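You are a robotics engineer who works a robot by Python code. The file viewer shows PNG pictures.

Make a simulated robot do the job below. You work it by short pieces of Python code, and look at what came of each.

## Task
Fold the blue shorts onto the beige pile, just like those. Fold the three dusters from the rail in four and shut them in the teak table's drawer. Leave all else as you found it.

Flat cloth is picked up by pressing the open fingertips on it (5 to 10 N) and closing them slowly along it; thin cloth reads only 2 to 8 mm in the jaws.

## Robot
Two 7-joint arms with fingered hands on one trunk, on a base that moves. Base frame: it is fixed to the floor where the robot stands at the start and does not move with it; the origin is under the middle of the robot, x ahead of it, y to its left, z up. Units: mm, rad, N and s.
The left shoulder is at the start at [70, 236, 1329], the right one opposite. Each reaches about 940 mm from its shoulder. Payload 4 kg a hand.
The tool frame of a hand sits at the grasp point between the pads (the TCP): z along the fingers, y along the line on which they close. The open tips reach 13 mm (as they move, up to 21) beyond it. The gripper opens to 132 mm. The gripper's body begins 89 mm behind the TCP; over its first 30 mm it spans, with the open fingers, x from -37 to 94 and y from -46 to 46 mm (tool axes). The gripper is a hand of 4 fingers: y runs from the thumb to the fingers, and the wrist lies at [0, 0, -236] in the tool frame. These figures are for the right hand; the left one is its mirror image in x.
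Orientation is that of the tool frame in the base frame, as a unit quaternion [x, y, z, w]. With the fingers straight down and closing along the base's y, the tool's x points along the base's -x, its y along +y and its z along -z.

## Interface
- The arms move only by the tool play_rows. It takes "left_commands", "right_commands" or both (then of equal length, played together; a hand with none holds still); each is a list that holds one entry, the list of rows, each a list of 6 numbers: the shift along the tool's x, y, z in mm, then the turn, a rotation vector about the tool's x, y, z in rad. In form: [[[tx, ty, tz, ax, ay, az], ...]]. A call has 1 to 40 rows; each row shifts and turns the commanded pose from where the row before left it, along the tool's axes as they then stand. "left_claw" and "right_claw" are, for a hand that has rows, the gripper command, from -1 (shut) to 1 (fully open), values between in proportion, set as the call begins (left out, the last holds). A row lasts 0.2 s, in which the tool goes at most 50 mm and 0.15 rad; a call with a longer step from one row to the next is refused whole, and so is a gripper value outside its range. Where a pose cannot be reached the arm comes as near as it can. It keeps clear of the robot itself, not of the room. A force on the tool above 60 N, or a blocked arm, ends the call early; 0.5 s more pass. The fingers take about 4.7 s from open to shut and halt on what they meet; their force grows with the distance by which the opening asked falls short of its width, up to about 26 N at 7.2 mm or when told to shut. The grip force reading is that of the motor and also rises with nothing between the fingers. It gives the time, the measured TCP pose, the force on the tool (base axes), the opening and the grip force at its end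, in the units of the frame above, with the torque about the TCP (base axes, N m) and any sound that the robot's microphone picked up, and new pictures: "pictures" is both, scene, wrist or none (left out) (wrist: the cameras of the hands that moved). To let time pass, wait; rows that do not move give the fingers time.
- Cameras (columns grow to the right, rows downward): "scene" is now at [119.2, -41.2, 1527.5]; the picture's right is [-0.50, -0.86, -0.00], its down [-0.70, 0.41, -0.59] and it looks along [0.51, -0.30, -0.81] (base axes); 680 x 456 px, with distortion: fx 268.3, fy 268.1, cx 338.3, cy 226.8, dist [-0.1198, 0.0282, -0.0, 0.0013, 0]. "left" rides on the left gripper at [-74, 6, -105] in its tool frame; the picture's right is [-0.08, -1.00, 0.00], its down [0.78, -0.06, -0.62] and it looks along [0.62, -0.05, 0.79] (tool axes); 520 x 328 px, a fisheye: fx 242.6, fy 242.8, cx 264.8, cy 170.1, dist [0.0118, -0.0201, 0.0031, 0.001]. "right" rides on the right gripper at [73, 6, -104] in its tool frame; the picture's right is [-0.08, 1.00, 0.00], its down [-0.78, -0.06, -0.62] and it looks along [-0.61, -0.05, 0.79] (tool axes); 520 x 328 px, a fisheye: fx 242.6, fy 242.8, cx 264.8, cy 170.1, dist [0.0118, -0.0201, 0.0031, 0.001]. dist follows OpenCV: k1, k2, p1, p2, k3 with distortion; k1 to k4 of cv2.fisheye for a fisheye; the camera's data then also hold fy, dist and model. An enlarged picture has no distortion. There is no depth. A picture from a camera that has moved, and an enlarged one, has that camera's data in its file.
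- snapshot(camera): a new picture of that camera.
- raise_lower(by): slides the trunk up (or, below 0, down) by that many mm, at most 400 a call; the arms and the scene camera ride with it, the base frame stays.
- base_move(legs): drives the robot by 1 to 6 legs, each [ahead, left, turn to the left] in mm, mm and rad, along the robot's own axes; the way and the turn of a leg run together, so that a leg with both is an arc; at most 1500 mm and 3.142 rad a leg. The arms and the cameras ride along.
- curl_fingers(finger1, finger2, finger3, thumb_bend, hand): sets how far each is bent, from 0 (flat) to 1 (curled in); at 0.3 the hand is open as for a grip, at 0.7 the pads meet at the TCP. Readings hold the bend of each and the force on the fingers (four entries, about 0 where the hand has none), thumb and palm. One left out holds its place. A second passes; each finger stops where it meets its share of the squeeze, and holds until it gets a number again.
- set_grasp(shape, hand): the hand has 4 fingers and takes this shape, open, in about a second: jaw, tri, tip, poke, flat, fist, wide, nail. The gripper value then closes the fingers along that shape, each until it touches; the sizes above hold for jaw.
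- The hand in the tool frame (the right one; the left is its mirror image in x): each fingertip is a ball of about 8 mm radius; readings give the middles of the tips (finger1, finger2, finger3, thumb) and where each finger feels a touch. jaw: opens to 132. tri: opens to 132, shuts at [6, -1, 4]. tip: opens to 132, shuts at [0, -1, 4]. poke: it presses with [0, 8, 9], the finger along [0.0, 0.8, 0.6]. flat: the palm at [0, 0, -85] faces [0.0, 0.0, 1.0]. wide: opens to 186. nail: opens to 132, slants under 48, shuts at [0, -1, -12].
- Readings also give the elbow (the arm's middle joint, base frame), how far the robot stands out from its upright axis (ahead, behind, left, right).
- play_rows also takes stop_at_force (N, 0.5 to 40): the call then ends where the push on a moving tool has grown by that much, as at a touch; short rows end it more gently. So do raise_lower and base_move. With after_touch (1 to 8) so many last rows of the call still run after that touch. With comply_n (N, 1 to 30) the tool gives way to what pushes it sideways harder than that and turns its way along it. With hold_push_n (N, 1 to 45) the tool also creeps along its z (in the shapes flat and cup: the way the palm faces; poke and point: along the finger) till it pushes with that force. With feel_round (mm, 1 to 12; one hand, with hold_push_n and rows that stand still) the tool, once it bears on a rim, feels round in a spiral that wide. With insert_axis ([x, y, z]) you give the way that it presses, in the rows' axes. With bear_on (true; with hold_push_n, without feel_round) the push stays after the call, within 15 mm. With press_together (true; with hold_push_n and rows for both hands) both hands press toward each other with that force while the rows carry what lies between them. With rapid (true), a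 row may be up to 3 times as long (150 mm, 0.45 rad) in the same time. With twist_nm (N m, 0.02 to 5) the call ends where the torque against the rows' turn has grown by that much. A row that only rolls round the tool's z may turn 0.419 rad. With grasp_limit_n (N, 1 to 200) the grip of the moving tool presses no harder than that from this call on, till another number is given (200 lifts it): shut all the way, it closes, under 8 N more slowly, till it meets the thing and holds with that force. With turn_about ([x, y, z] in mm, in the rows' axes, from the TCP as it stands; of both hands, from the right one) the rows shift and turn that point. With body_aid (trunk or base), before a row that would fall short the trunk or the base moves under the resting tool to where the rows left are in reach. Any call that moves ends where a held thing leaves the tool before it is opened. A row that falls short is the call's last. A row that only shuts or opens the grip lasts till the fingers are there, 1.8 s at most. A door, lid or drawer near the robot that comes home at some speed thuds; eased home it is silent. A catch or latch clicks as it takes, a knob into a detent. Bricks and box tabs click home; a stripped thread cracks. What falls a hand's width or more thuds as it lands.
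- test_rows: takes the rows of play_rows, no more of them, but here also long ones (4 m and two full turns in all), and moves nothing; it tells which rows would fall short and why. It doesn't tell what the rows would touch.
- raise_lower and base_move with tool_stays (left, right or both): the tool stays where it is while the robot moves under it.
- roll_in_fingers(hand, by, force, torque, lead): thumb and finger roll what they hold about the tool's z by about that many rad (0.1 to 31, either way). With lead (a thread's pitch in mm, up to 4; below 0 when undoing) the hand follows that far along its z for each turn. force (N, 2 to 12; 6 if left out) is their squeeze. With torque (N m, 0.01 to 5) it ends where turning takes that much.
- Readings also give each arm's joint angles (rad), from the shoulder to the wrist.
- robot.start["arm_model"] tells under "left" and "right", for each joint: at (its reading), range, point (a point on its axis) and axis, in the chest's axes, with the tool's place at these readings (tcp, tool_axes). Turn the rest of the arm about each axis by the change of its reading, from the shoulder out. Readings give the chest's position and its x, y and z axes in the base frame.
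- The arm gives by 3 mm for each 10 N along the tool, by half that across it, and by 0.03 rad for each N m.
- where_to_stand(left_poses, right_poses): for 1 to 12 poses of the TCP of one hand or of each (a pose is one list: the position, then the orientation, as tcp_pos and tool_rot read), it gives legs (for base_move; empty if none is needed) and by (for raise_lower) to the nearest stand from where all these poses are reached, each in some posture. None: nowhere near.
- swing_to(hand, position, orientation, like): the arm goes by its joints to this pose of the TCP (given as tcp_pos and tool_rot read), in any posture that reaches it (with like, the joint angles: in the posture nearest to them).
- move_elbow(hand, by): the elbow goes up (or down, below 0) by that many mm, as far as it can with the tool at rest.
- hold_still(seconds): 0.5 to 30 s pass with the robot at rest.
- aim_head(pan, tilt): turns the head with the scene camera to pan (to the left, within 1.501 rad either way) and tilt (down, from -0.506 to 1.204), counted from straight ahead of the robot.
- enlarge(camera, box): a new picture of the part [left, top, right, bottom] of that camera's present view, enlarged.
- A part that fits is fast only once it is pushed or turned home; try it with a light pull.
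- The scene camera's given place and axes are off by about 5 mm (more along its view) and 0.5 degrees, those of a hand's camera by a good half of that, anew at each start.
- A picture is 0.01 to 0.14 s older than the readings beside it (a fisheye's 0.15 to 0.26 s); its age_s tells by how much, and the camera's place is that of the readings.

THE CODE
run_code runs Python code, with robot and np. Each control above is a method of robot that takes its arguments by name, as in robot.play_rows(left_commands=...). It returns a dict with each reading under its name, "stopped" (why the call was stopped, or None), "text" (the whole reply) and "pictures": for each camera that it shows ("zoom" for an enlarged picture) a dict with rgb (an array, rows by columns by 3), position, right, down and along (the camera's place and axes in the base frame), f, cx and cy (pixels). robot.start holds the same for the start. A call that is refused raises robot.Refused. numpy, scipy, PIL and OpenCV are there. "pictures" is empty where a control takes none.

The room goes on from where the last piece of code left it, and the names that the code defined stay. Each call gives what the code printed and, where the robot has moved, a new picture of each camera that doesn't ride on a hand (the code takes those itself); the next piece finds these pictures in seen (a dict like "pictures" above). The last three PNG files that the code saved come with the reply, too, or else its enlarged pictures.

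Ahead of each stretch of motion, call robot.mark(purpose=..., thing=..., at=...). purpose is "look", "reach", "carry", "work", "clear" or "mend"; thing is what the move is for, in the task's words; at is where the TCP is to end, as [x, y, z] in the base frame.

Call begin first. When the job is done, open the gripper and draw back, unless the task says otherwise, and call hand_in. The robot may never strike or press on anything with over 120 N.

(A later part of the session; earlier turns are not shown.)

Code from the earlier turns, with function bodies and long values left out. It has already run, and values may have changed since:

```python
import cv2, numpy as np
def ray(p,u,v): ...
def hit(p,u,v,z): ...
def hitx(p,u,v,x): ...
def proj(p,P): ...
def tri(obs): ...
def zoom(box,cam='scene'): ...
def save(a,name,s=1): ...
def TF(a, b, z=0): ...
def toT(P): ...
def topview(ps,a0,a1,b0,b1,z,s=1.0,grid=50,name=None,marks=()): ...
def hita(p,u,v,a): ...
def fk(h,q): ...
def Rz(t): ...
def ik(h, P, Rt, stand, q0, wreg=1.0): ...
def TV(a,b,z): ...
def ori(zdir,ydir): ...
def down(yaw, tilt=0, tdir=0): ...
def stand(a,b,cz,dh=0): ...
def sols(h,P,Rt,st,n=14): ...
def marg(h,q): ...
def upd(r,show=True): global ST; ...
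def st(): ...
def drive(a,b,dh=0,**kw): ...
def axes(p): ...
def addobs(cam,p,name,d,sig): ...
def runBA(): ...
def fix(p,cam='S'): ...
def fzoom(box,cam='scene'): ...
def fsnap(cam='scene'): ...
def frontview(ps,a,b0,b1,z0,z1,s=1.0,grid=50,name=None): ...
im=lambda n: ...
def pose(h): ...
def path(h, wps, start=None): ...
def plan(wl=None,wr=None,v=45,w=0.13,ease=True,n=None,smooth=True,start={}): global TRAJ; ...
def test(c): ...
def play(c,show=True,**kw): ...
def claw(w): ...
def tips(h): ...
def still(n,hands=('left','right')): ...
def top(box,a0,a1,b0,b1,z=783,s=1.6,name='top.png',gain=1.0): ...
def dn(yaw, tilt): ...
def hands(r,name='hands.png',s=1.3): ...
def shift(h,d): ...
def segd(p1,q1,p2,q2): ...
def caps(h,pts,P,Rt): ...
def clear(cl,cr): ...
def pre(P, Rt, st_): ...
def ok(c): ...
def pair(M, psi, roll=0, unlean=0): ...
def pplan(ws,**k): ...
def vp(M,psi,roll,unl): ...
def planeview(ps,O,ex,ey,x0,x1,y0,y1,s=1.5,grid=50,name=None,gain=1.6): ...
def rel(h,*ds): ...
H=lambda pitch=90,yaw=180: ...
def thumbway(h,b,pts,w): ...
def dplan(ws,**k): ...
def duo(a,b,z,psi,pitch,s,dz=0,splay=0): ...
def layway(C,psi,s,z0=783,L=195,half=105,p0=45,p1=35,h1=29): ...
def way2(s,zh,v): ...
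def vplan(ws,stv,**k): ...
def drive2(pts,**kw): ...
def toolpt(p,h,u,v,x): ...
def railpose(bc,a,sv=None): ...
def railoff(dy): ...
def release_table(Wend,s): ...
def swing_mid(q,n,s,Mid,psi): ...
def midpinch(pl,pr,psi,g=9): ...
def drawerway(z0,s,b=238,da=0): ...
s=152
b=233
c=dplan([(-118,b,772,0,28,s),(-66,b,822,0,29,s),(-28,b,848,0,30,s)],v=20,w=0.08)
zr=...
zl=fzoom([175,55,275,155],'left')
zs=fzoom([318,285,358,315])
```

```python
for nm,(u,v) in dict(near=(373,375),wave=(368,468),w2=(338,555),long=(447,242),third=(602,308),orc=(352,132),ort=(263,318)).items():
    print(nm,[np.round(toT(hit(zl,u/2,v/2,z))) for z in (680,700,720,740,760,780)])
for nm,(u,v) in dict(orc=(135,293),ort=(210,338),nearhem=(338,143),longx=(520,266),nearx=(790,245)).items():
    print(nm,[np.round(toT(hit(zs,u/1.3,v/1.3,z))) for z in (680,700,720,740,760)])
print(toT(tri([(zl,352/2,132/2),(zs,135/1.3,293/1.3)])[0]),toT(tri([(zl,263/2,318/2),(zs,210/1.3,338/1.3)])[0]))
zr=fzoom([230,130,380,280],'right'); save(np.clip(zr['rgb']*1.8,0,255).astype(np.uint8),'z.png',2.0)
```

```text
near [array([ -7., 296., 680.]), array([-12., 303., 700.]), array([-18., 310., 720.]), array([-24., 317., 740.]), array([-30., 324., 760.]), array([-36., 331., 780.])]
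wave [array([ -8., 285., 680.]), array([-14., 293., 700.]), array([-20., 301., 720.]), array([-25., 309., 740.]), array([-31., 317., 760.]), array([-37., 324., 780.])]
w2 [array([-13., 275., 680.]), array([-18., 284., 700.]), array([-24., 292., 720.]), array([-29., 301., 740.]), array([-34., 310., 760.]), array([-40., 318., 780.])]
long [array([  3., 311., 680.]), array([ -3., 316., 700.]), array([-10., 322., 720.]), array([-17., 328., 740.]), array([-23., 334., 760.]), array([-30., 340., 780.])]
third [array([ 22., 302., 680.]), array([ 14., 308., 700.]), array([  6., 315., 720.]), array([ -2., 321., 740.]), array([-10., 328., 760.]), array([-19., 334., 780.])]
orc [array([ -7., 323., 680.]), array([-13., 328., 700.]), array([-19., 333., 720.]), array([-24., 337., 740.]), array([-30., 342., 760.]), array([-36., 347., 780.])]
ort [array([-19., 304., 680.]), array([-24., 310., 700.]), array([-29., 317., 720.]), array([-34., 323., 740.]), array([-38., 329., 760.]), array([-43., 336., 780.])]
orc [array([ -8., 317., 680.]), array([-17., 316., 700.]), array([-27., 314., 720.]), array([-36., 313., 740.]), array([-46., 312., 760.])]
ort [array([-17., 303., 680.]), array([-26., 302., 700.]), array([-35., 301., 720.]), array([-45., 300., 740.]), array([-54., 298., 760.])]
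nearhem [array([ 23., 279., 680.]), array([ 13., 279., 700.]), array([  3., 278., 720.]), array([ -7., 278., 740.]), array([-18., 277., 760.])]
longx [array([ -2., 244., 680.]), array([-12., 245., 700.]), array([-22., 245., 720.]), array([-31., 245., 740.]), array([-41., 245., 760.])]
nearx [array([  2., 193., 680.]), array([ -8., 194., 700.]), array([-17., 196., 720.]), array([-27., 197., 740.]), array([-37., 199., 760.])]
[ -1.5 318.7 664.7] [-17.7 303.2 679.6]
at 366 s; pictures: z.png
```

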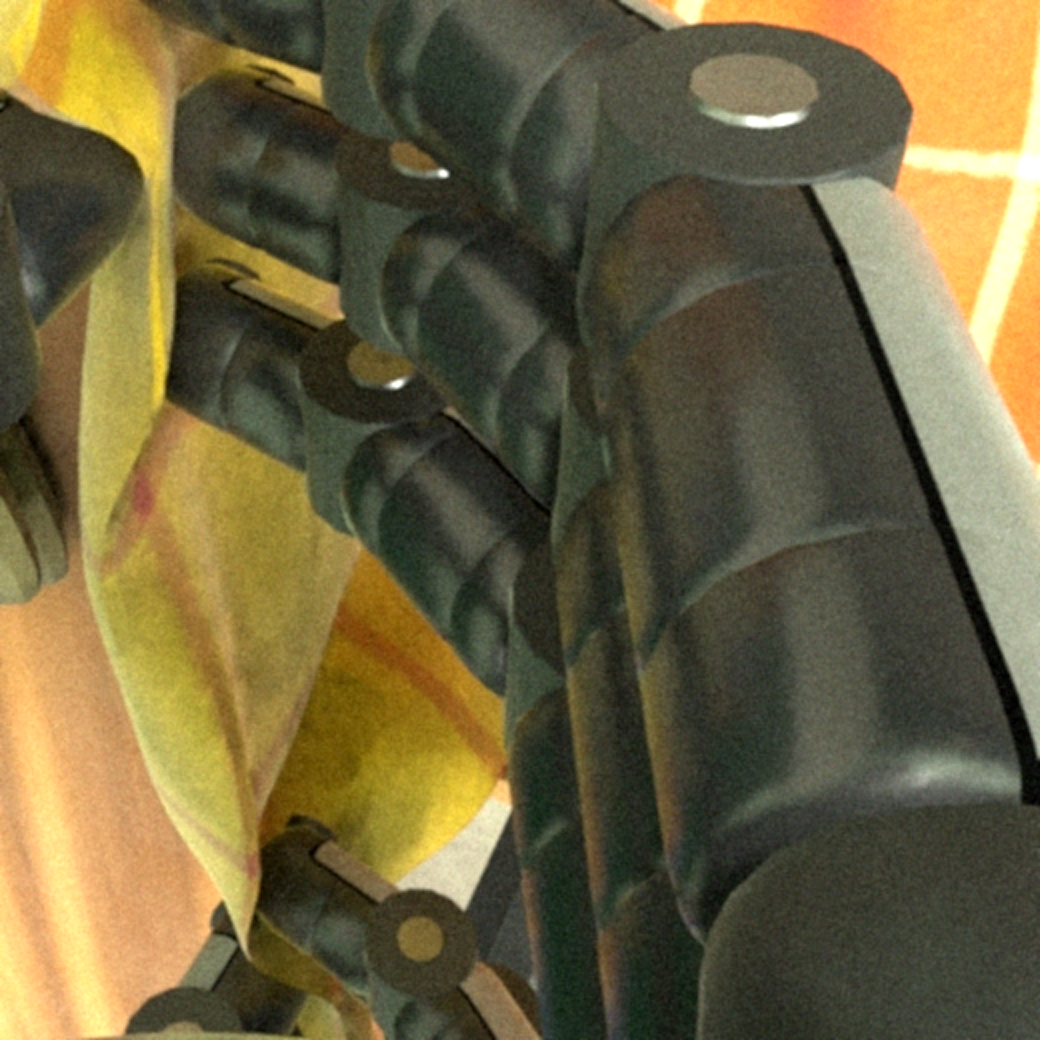

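```python
def pair(L,Rr,pitch,bm=233,sp=151.5):
    da=L[0]-Rr[0]; dz=L[1]-Rr[1]; db=np.sqrt(sp**2-da**2-dz**2)
    psi=-np.degrees(np.arctan2(da,db))*0.6
    Rm=down(180+psi,pitch,psi)
    return (TF(L[0],bm+db/2,L[1]),Rm),(TF(Rr[0],bm-db/2,Rr[1]),Rm)
ws=[pair((-23,812),(-39,833),30,236),pair((-28,778),(-68,814),30,239),pair((-75,771),(-96,797),29,237),pair((-118,767),(-123,772),28,235)]
for w in ws: print(toT(w[0][0]),toT(w[1][0]))
c=plan([w[0] for w in ws],[w[1] for w in ws],v=14,w=0.07)
robot.mark(purpose='mend',thing='yellow duster',at=[float(x) for x in TF(-167,310,724)])
if ok(c):
    r=play(c,pictures='wrist'); hands(r)
    zl=fzoom([190,40,390,200],'left'); zr=fzoom([130,30,330,190],'right')
    save(np.clip(np.hstack([zl['rgb'],zr['rgb']])*1.4,0,255).astype(np.uint8),'z.png',1.6)
    z=fzoom([280,260,420,380]); save(np.clip(z['rgb']*1.3,0,255).astype(np.uint8),'z2.png',1.3)
```

```text
[-23.  310.6 812. ] [-39.  161.4 833. ]
[-28.  309.8 778. ] [-68.  168.2 814. ]
[-75.  310.9 771. ] [-96.  163.1 797. ]
[-118.   310.7  767. ] [-123.   159.3  772. ]
14 rows: every row is in reach
t=368.9 stopped=None base=[87.0, -320.7, -0.145] T=[-545.8  256.7] cz=1326
  left T [-118.2  310.4  767.2] F [1.1, -2.1, 0.3] w 0.0 g 9.2 q [1.19, 0.3, -2.1, 1.85, -0.96, -1.01, -0.13] elb [-165.3  564.4 1183.8]
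  right T [-122.6  158.9  772.2] F [1.2, 2.4, -0.4] w 0.6 g 9.1 q [1.23, 0.36, -2.15, 1.92, -0.94, -1.02, -0.1] elb [-167.   -81.4 1198.8]
at 369 s; pictures: scene, hands.png, z.png, z2.png
```

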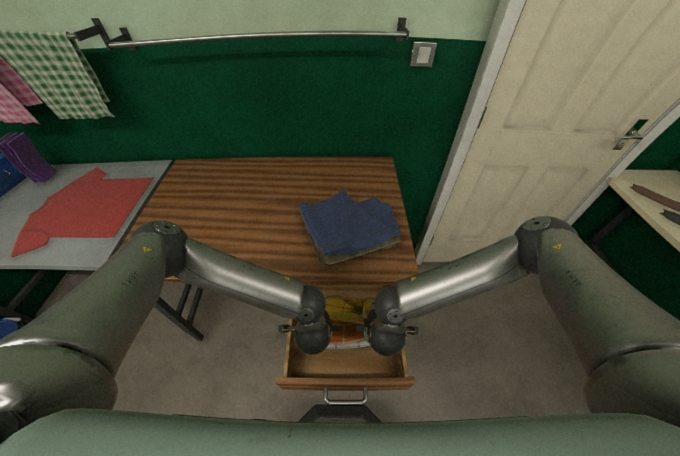

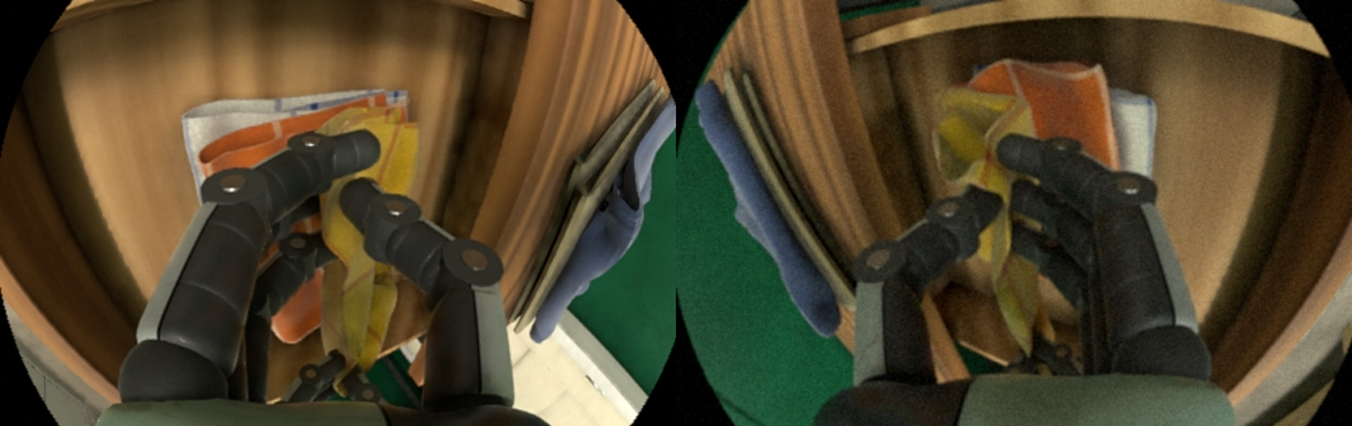

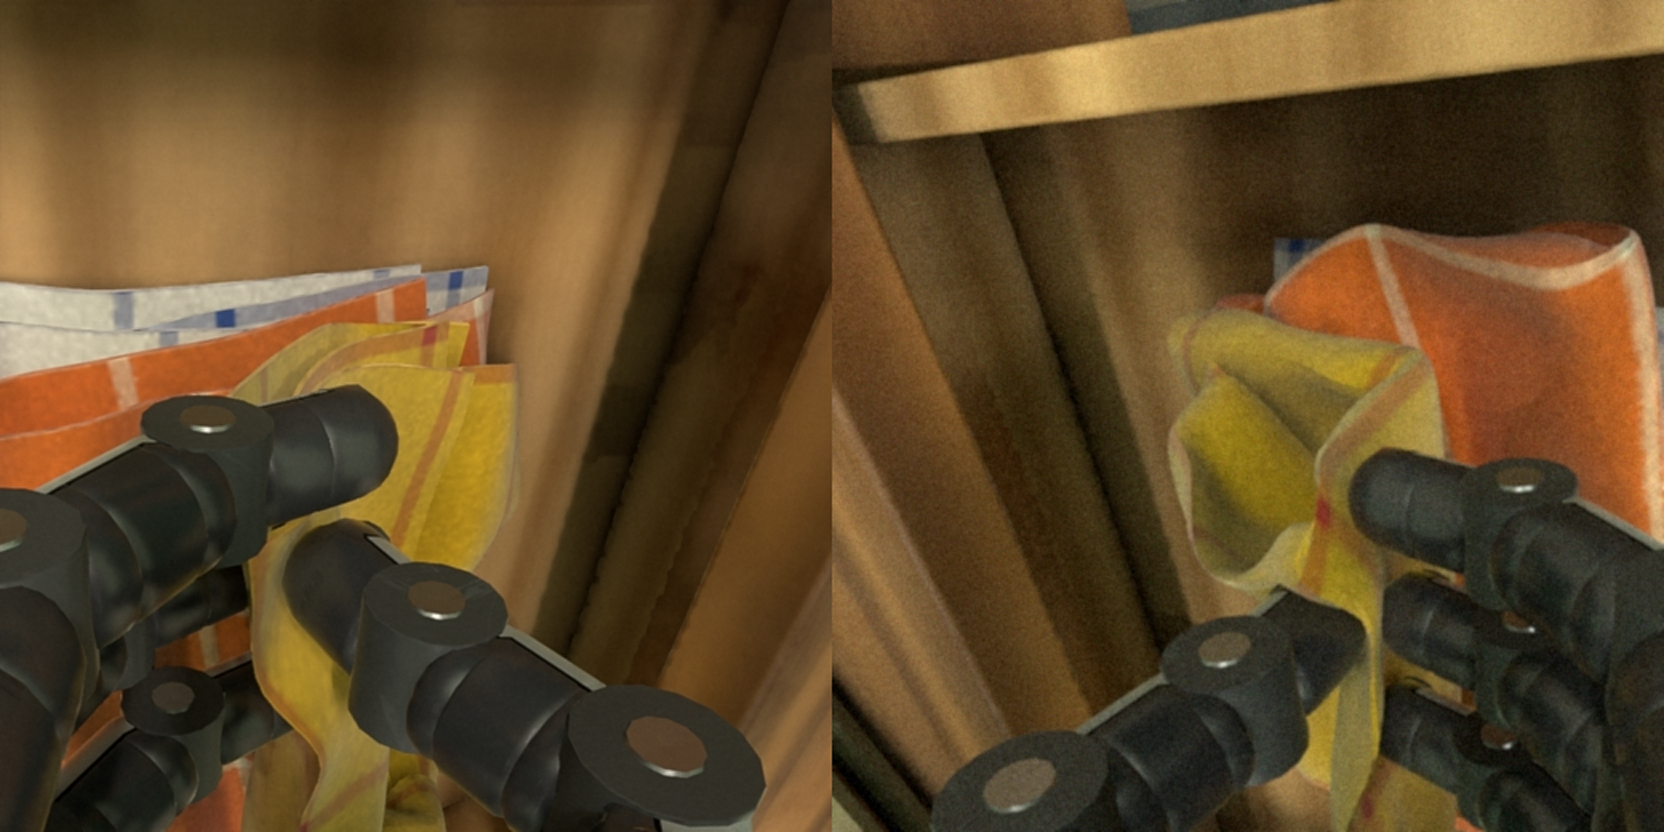

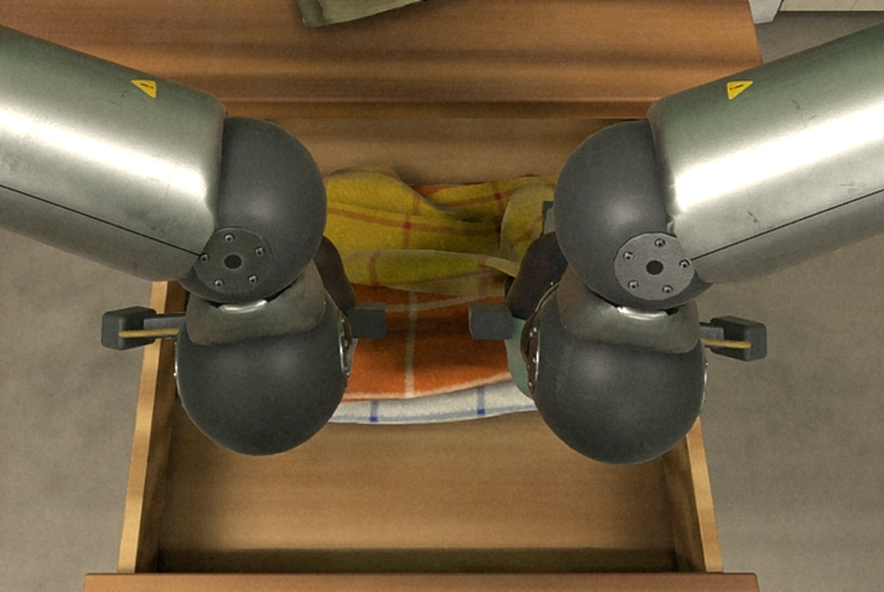

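```python
z=fzoom([322,285,382,325]); save(np.clip(z['rgb']*1.6,0,255).astype(np.uint8),'z2.png',1.8)
zl=fzoom([245,70,345,170],'left'); save(np.clip(zl['rgb']*1.6,0,255).astype(np.uint8),'z.png',2.0)
zr=fzoom([180,50,290,160],'right'); save(np.clip(zr['rgb']*1.8,0,255).astype(np.uint8),'z3.png',2.0)
```

```text
at 369 s; pictures: z2.png, z.png, z3.png
```

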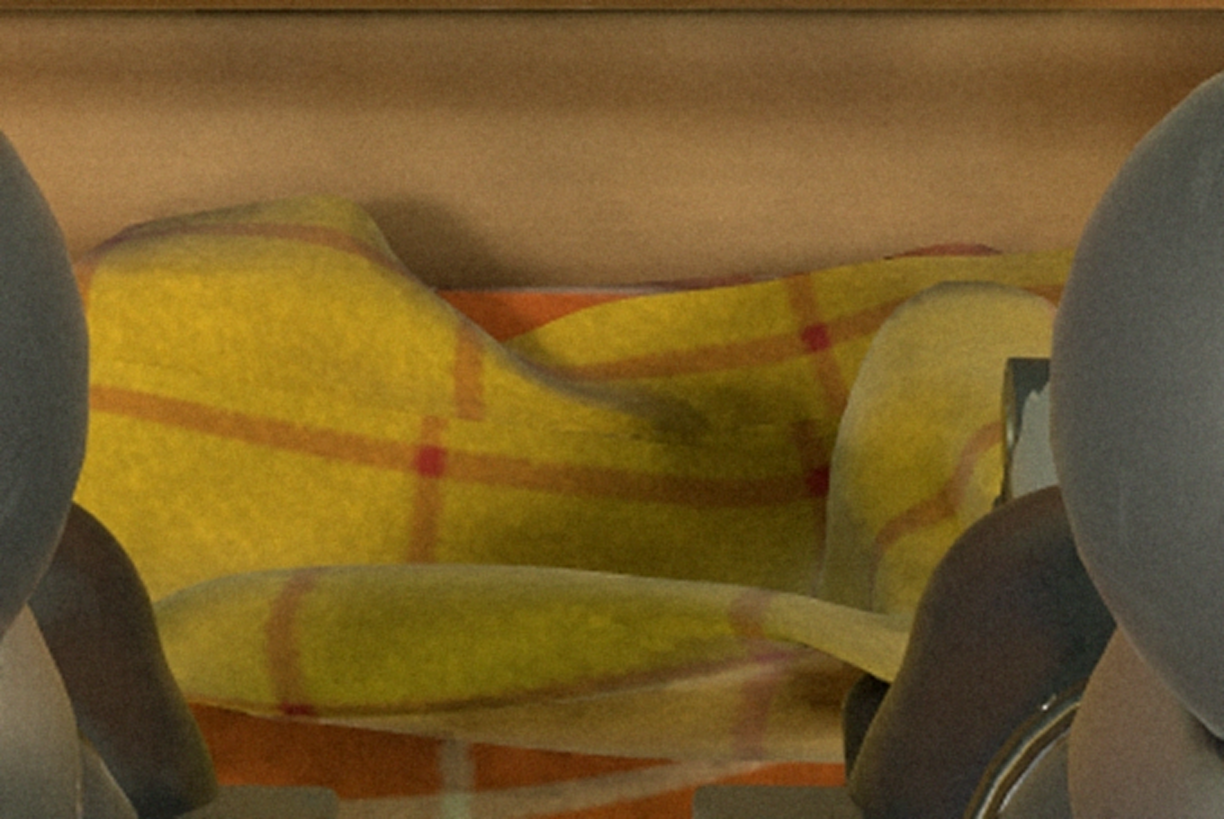

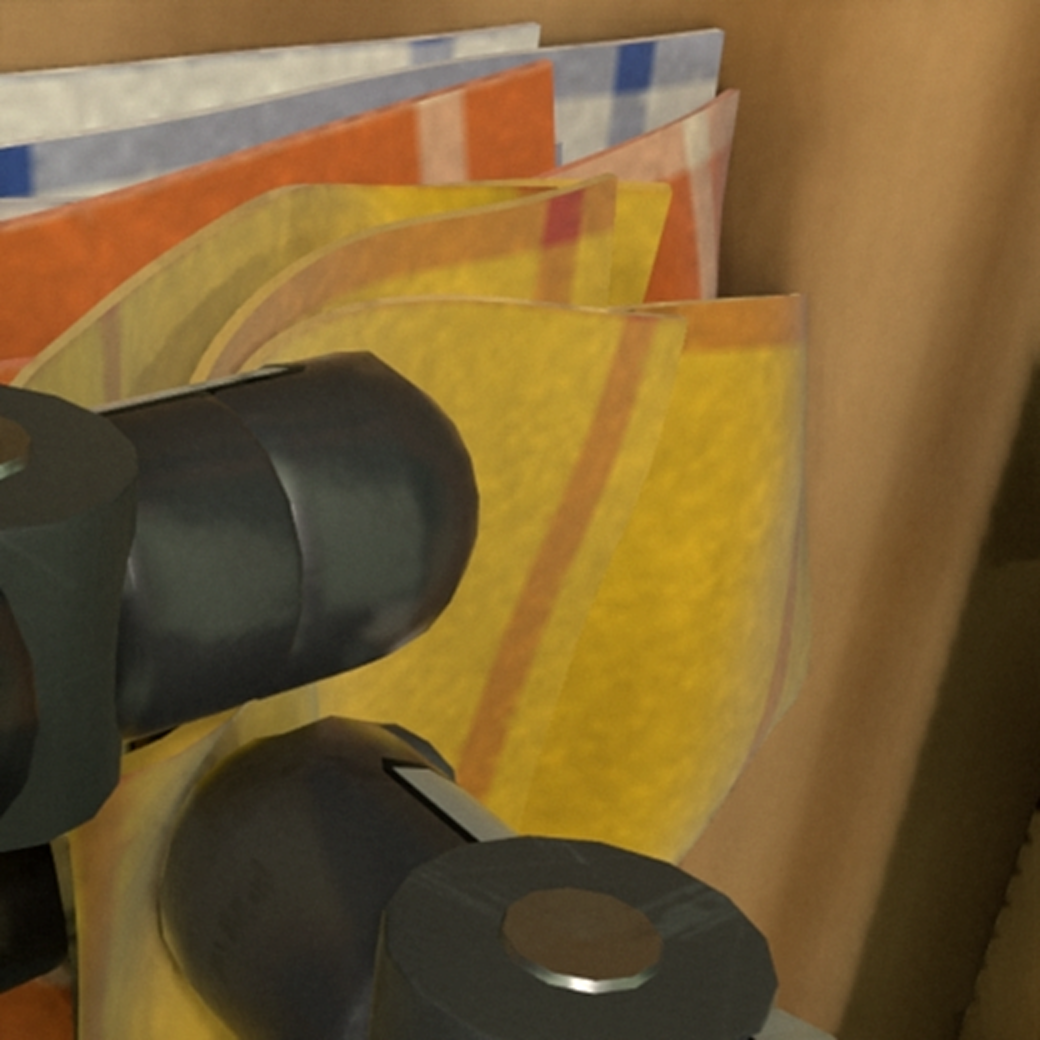

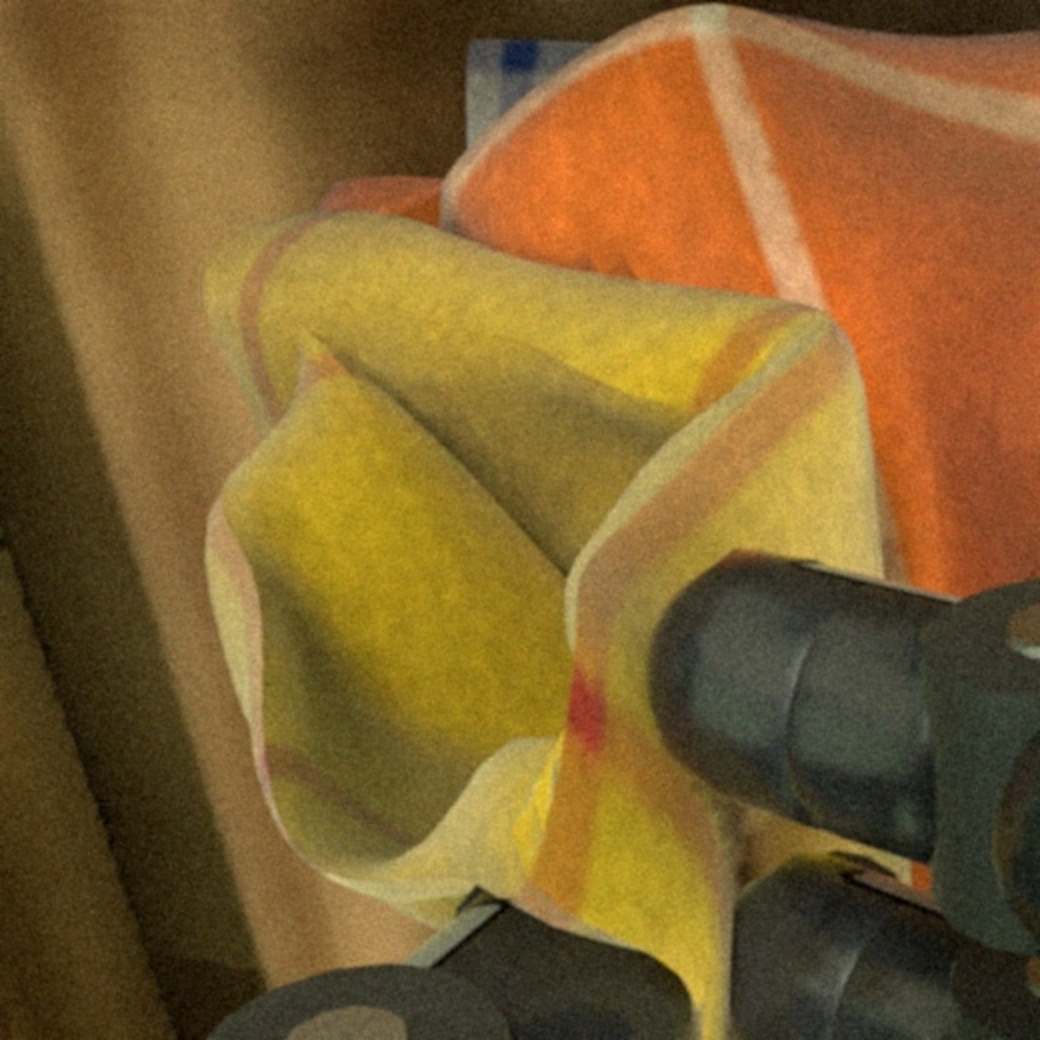

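```python
ws=[pair((-160,764),(-160,769),27,234)]
c=plan([w[0] for w in ws],[w[1] for w in ws],v=12,w=0.07)
if ok(c):
    r=play(c,pictures='wrist')
    zl=fzoom([220,50,400,200],'left'); zr=fzoom([130,40,310,190],'right')
    save(np.clip(np.hstack([zl['rgb'],zr['rgb']])*1.5,0,255).astype(np.uint8),'z.png',1.6)
    z=fzoom([310,285,394,341]); save(np.clip(z['rgb']*1.5,0,255).astype(np.uint8),'z2.png',1.6)
```

```text
6 rows: every row is in reach
t=370.9 stopped=None base=[87.0, -320.7, -0.145] T=[-545.8  256.7] cz=1326
  left T [-159.4  310.5  763.3] F [1.1, -2.2, 0.4] w 0.0 g 8.7 q [1.1, 0.29, -2.06, 1.9, -1.1, -1.1, 0.0] elb [-177.   560.5 1160.2]
  right T [-160.1  158.5  769.4] F [0.9, 3.3, -0.4] w 0.6 g 8.5 q [1.19, 0.38, -2.16, 1.98, -0.96, -1.08, -0.07] elb [-174.7  -85.8 1186. ]
at 372 s; pictures: scene, z.png, z2.png
```

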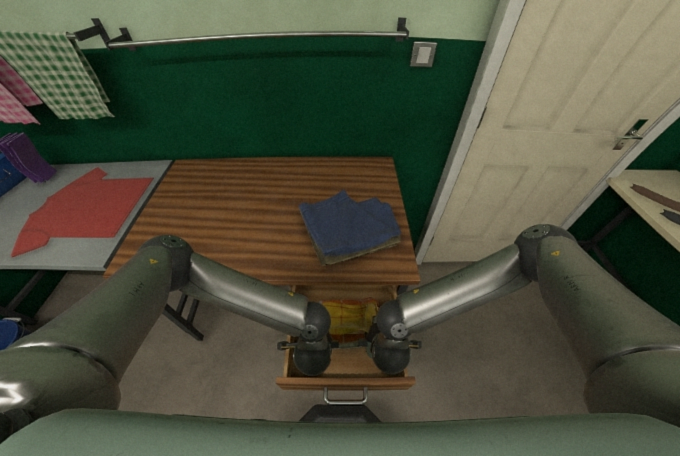

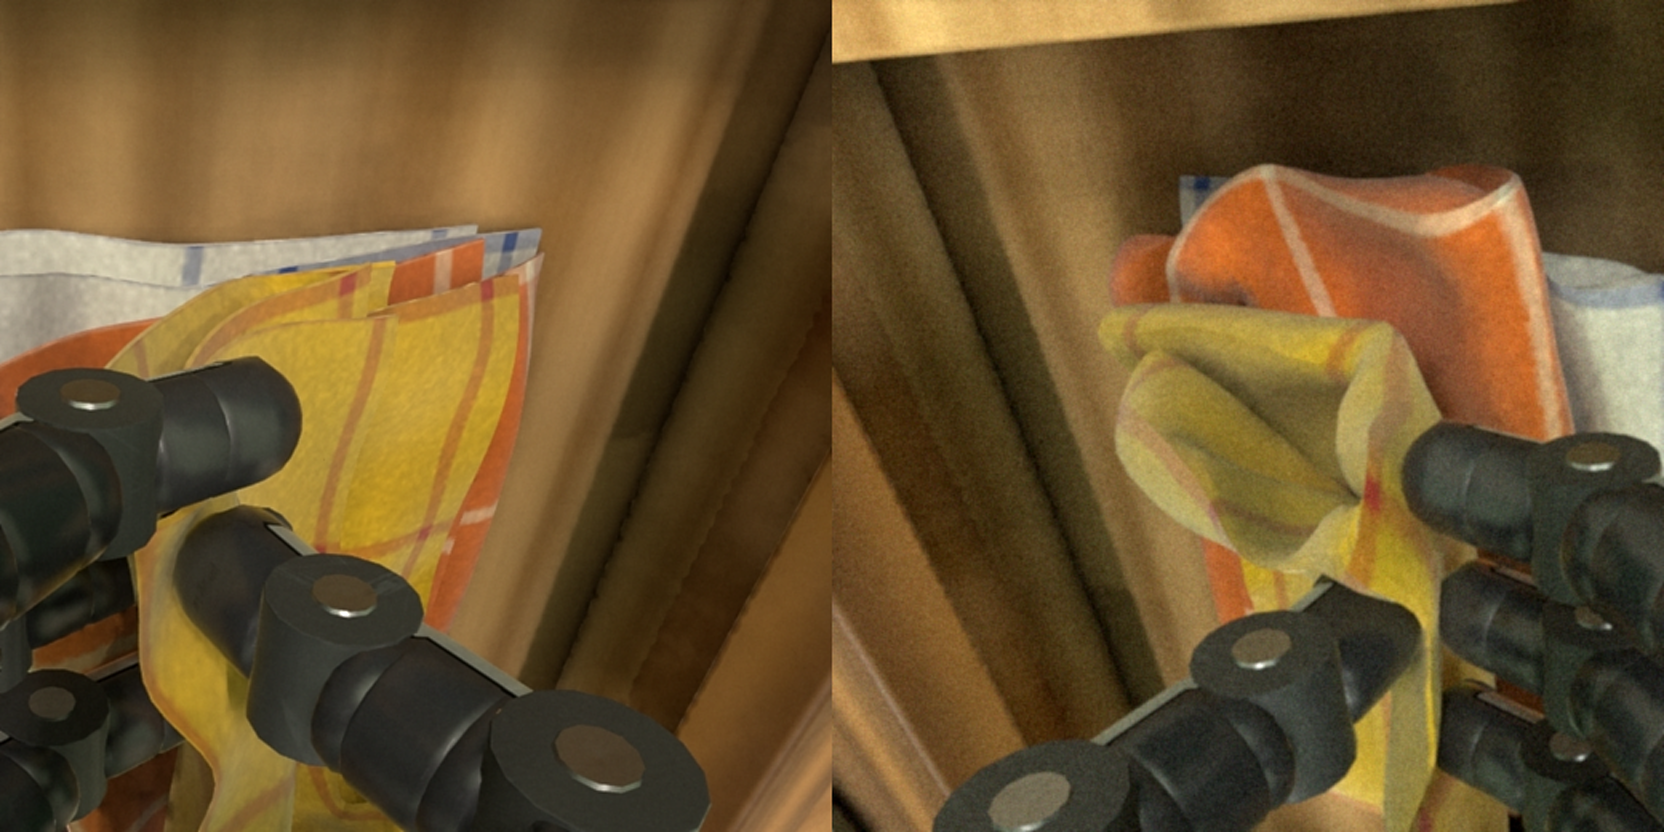

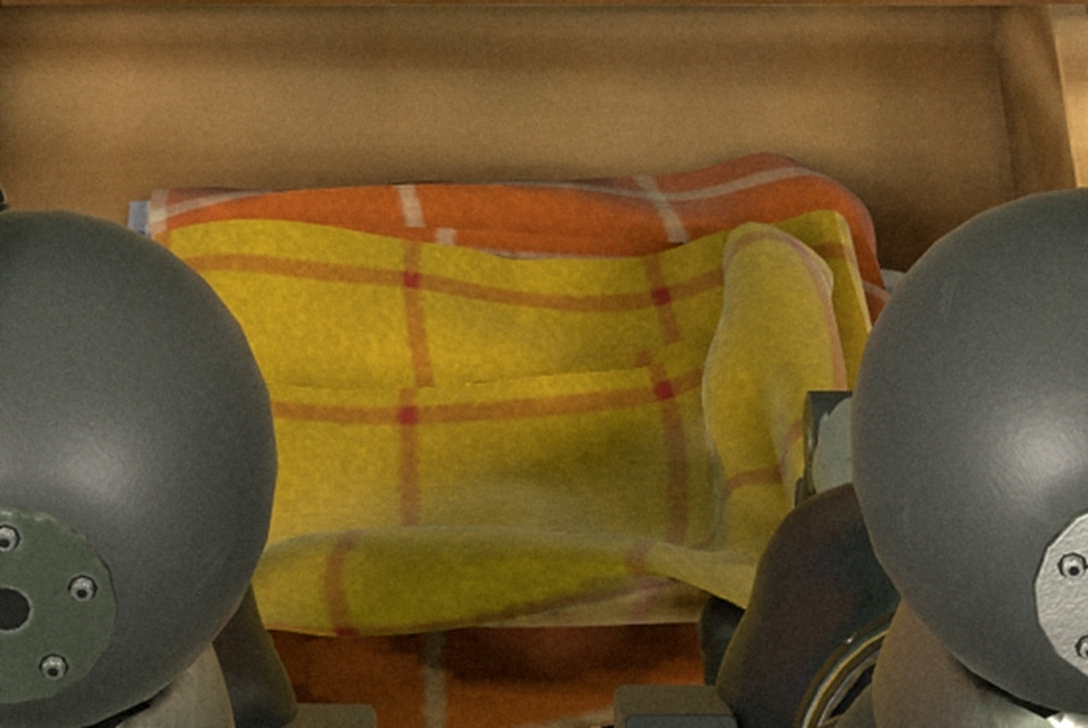

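```python
ws=[pair((-172,745),(-172,748),26,233),pair((-179,722),(-179,724),24,233)]
c=plan([w[0] for w in ws],[w[1] for w in ws],v=12,w=0.07)
if ok(c):
    r=play(c,pictures='wrist')
    zl=fzoom([220,50,420,220],'left'); zr=fzoom([110,40,310,210],'right')
    save(np.clip(np.hstack([zl['rgb'],zr['rgb']])*1.5,0,255).astype(np.uint8),'z.png',1.6)
    S,zz=top([300,280,400,360],-230,30,90,370,700,3.2)
    hands(r)
```

```text
7 rows: every row is in reach
t=373.4 stopped=None base=[87.0, -320.7, -0.145] T=[-545.8  256.7] cz=1325
  left T [-179.6  307.8  722.4] F [1.0, -2.2, 0.5] w 0.0 g 9.0 q [1.07, 0.26, -2.14, 1.82, -0.93, -1.05, -0.1] elb [-182.   552.7 1146. ]
  right T [-179.8  156.7  724.1] F [0.9, 2.8, -0.1] w 0.6 g 8.7 q [1.12, 0.38, -2.21, 1.89, -0.78, -1.05, -0.23] elb [-185.7  -86.2 1164.1]
at 374 s; pictures: scene, z.png, top.png, hands.png
```

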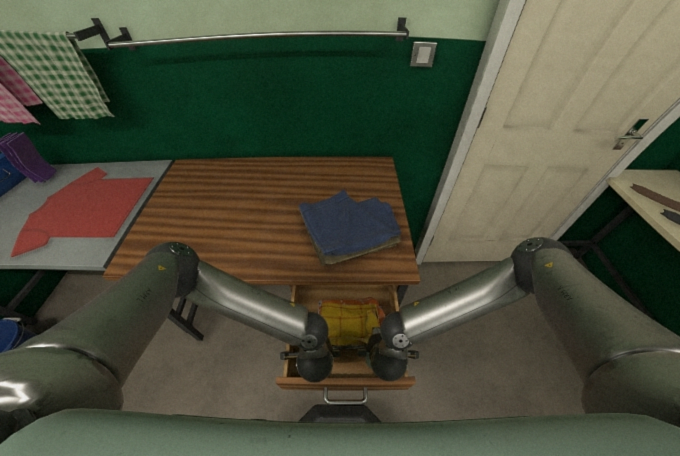

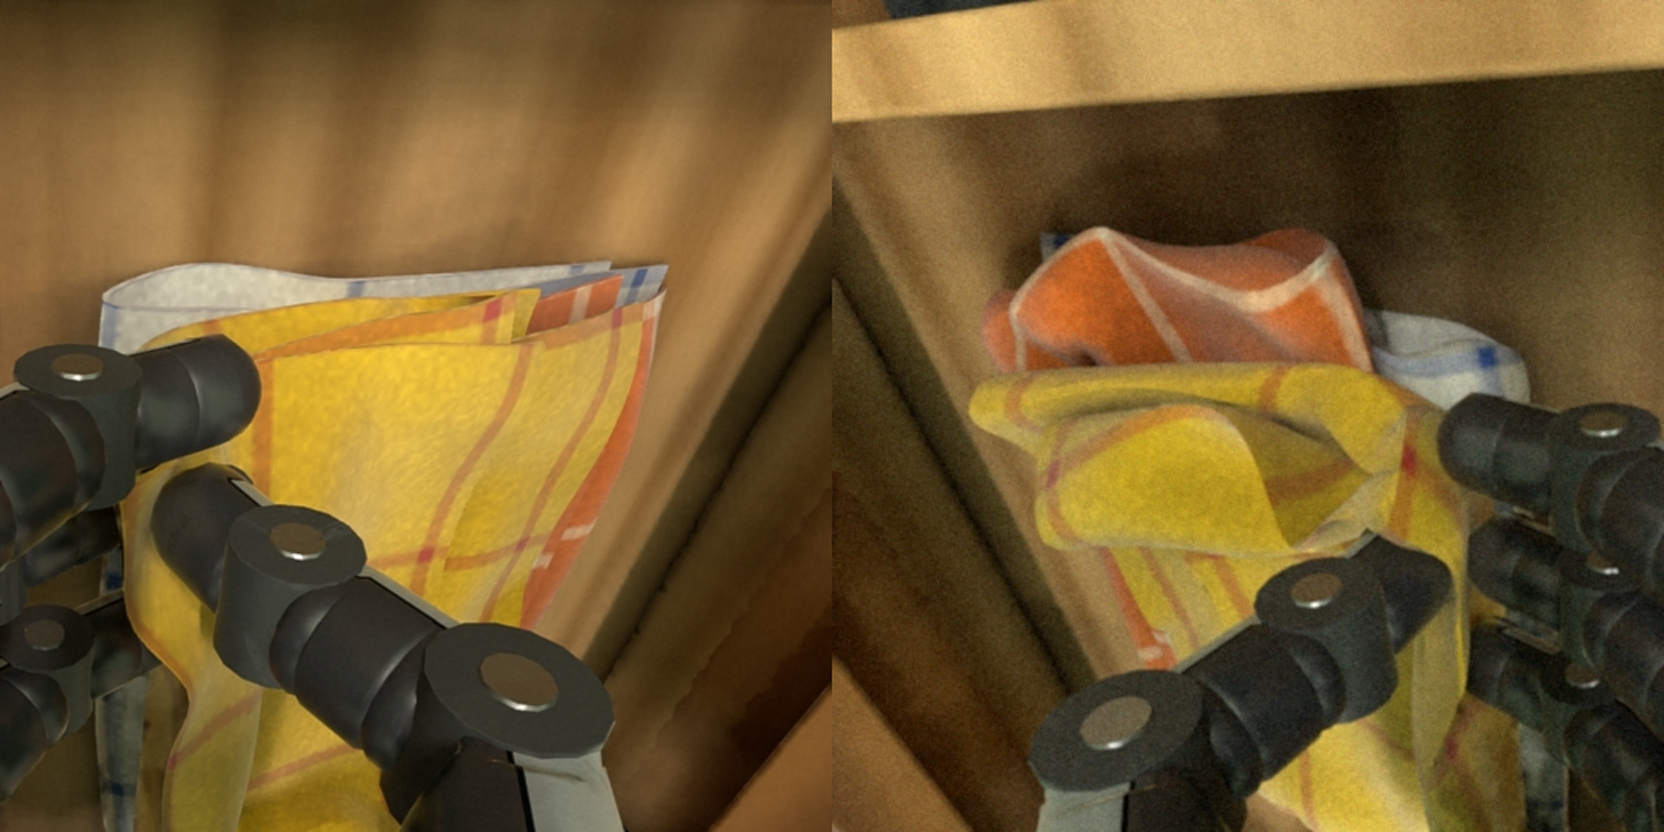

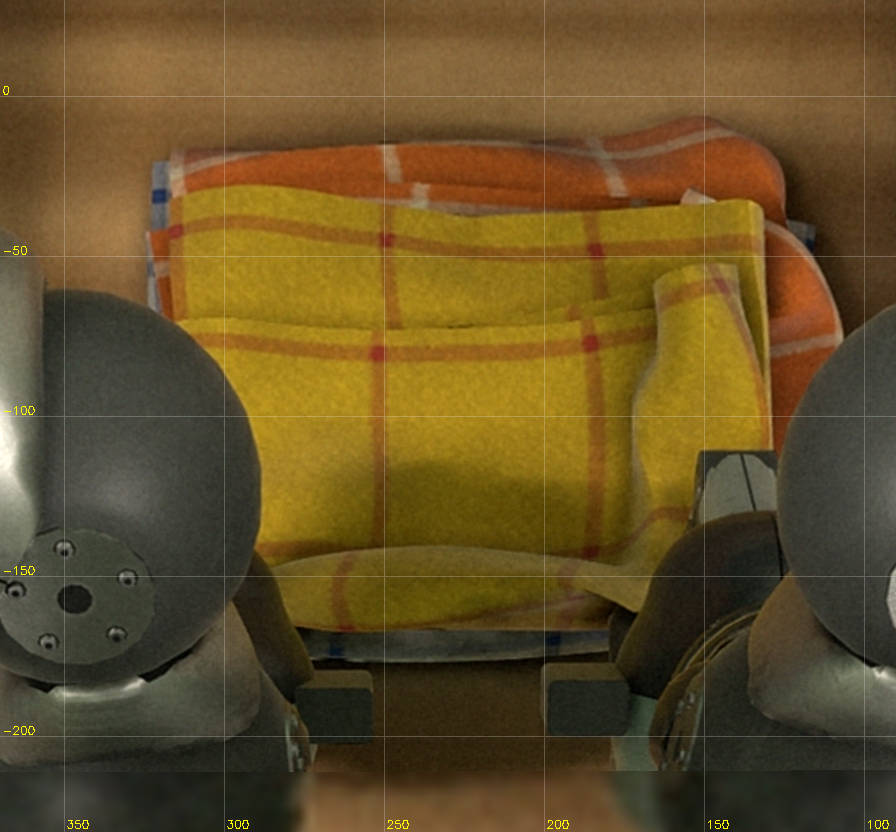

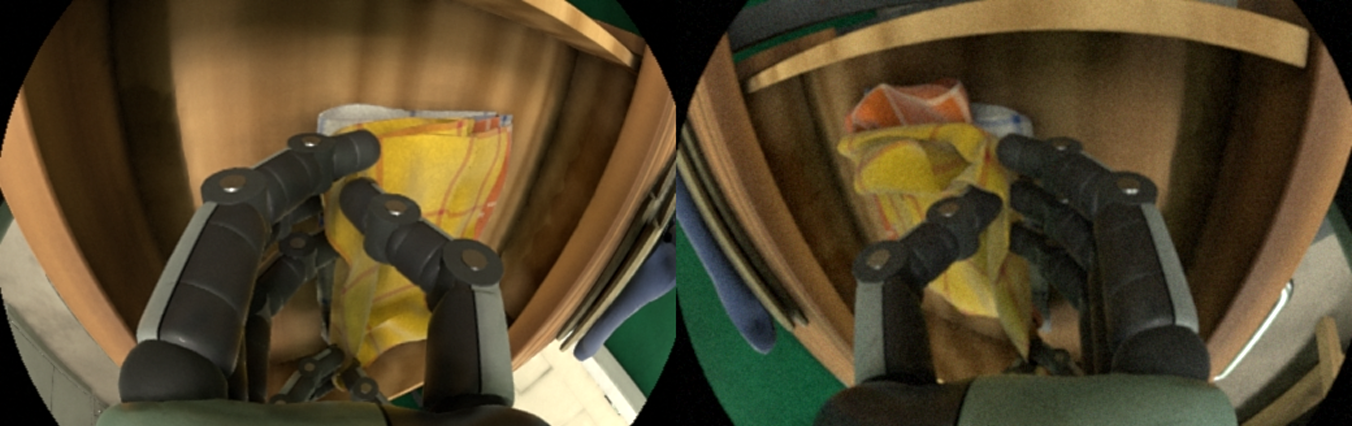

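```python
robot.mark(purpose='clear',thing='yellow duster',at=[float(x) for x in TF(-175,358,815)])
c=dplan([(-181,232.5,728,0,21,154)],v=6,w=0.05,ease=False)
r=play(c,left_claw=claw(34),right_claw=claw(34),grasp_limit_n=200,pictures='wrist'); hands(r,'h0.png')
c=dplan([(-198,232.5,737,0,16,156),(-203,232.5,778,0,14,185),(-185,233,820,0,12,250)],v=14,w=0.06)
if ok(c):
    r=play(c,pictures='wrist'); hands(r)
    S,zz=top([285,275,415,385],-260,30,70,400,700,2.8)
```

```text
t=375.0 stopped=None base=[87.0, -320.7, -0.145] T=[-545.8  256.7] cz=1326
  left T [-180.5  310.5  728. ] F [1.1, 0.3, 0.4] w 34.2 g 0.0 q [1.09, 0.28, -2.12, 1.83, -0.97, -0.97, -0.09] elb [-178.7  557.2 1155. ]
  right T [-180.   155.8  728. ] F [0.7, 0.0, -0.1] w 33.6 g 0.1 q [1.13, 0.39, -2.17, 1.9, -0.83, -0.99, -0.22] elb [-185.2  -90.  1167.9]
11 rows: every row is in reach
t=377.7 stopped=None base=[87.0, -320.7, -0.145] T=[-545.8  256.7] cz=1326
  left T [-185.6  358.1  820.4] F [1.2, 0.6, -0.3] w 34.2 g 0.1 q [1.25, 0.48, -1.96, 2.12, -1.25, -0.73, 0.04] elb [-171.7  622.1 1214. ]
  right T [-185.6  108.2  819. ] F [0.3, 0.2, -0.3] w 33.6 g 0.0 q [1.3, 0.6, -2.03, 2.16, -1.14, -0.73, -0.08] elb [-189.  -155.2 1231.2]
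at 378 s; pictures: scene, h0.png, hands.png, top.png
```

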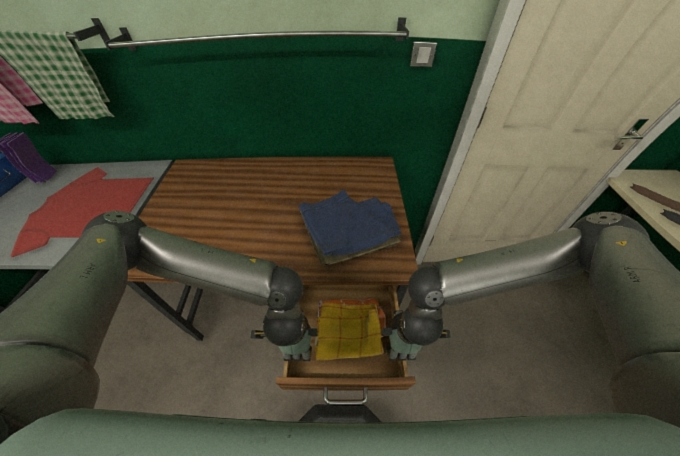

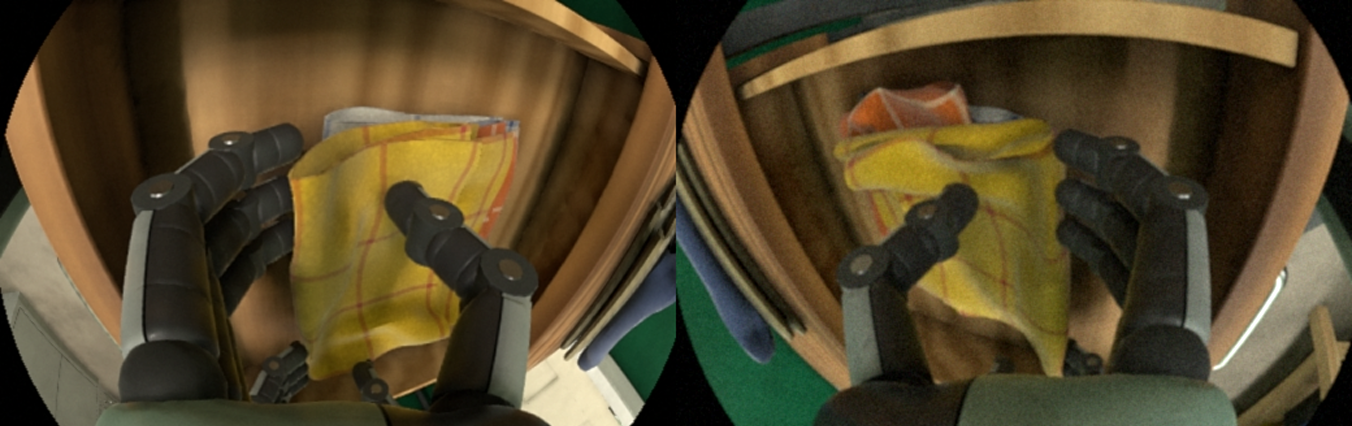

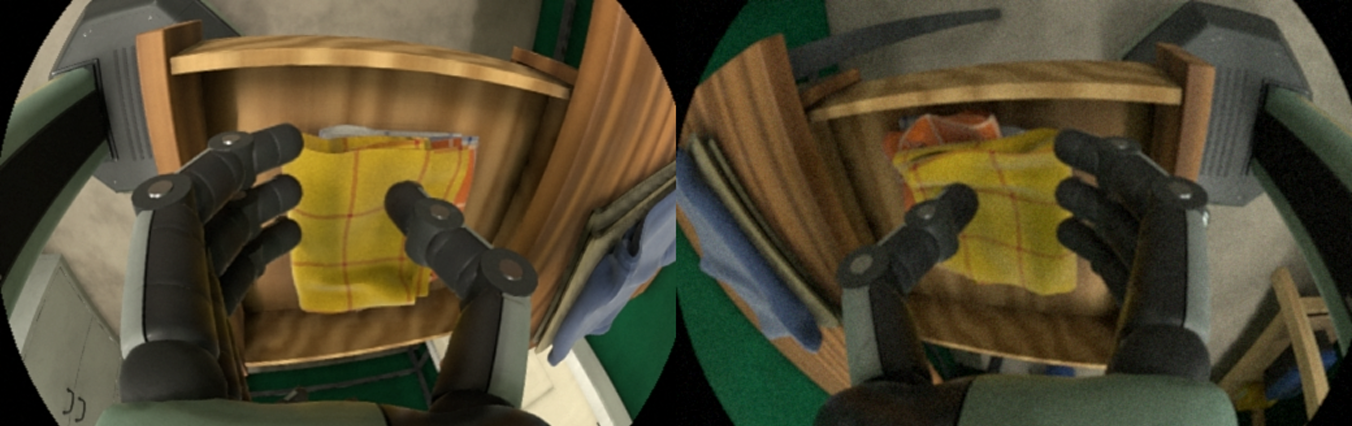

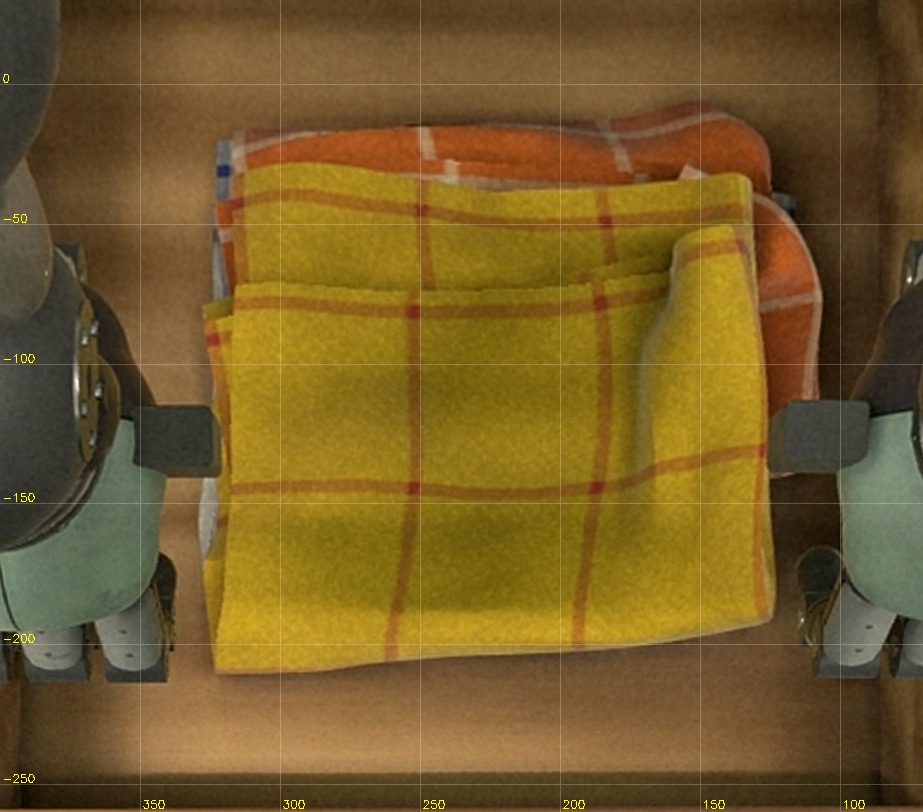

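```python
zs=fzoom([350,295,400,345]); save(np.clip(zs['rgb']*1.4,0,255).astype(np.uint8),'zs.png',1.5)
zr=fzoom([150,75,270,175],'right'); save(np.clip(zr['rgb']*1.8,0,255).astype(np.uint8),'zr.png',2)
zl=fzoom([220,160,360,260],'left'); save(np.clip(zl['rgb']*1.6,0,255).astype(np.uint8),'zl.png',2)
print(zs['rgb'].shape,zr['rgb'].shape,zl['rgb'].shape)
print(toT(zs['position']),toT(zr['position']),toT(zl['position']))
```

```text
(455, 680, 3) (520, 520, 3) (520, 520, 3)
[-412.1  256.9 1532.6] [-211.2   35.1  920.4] [-211.4  433.2  920.9]
at 378 s; pictures: zs.png, zr.png, zl.png
```

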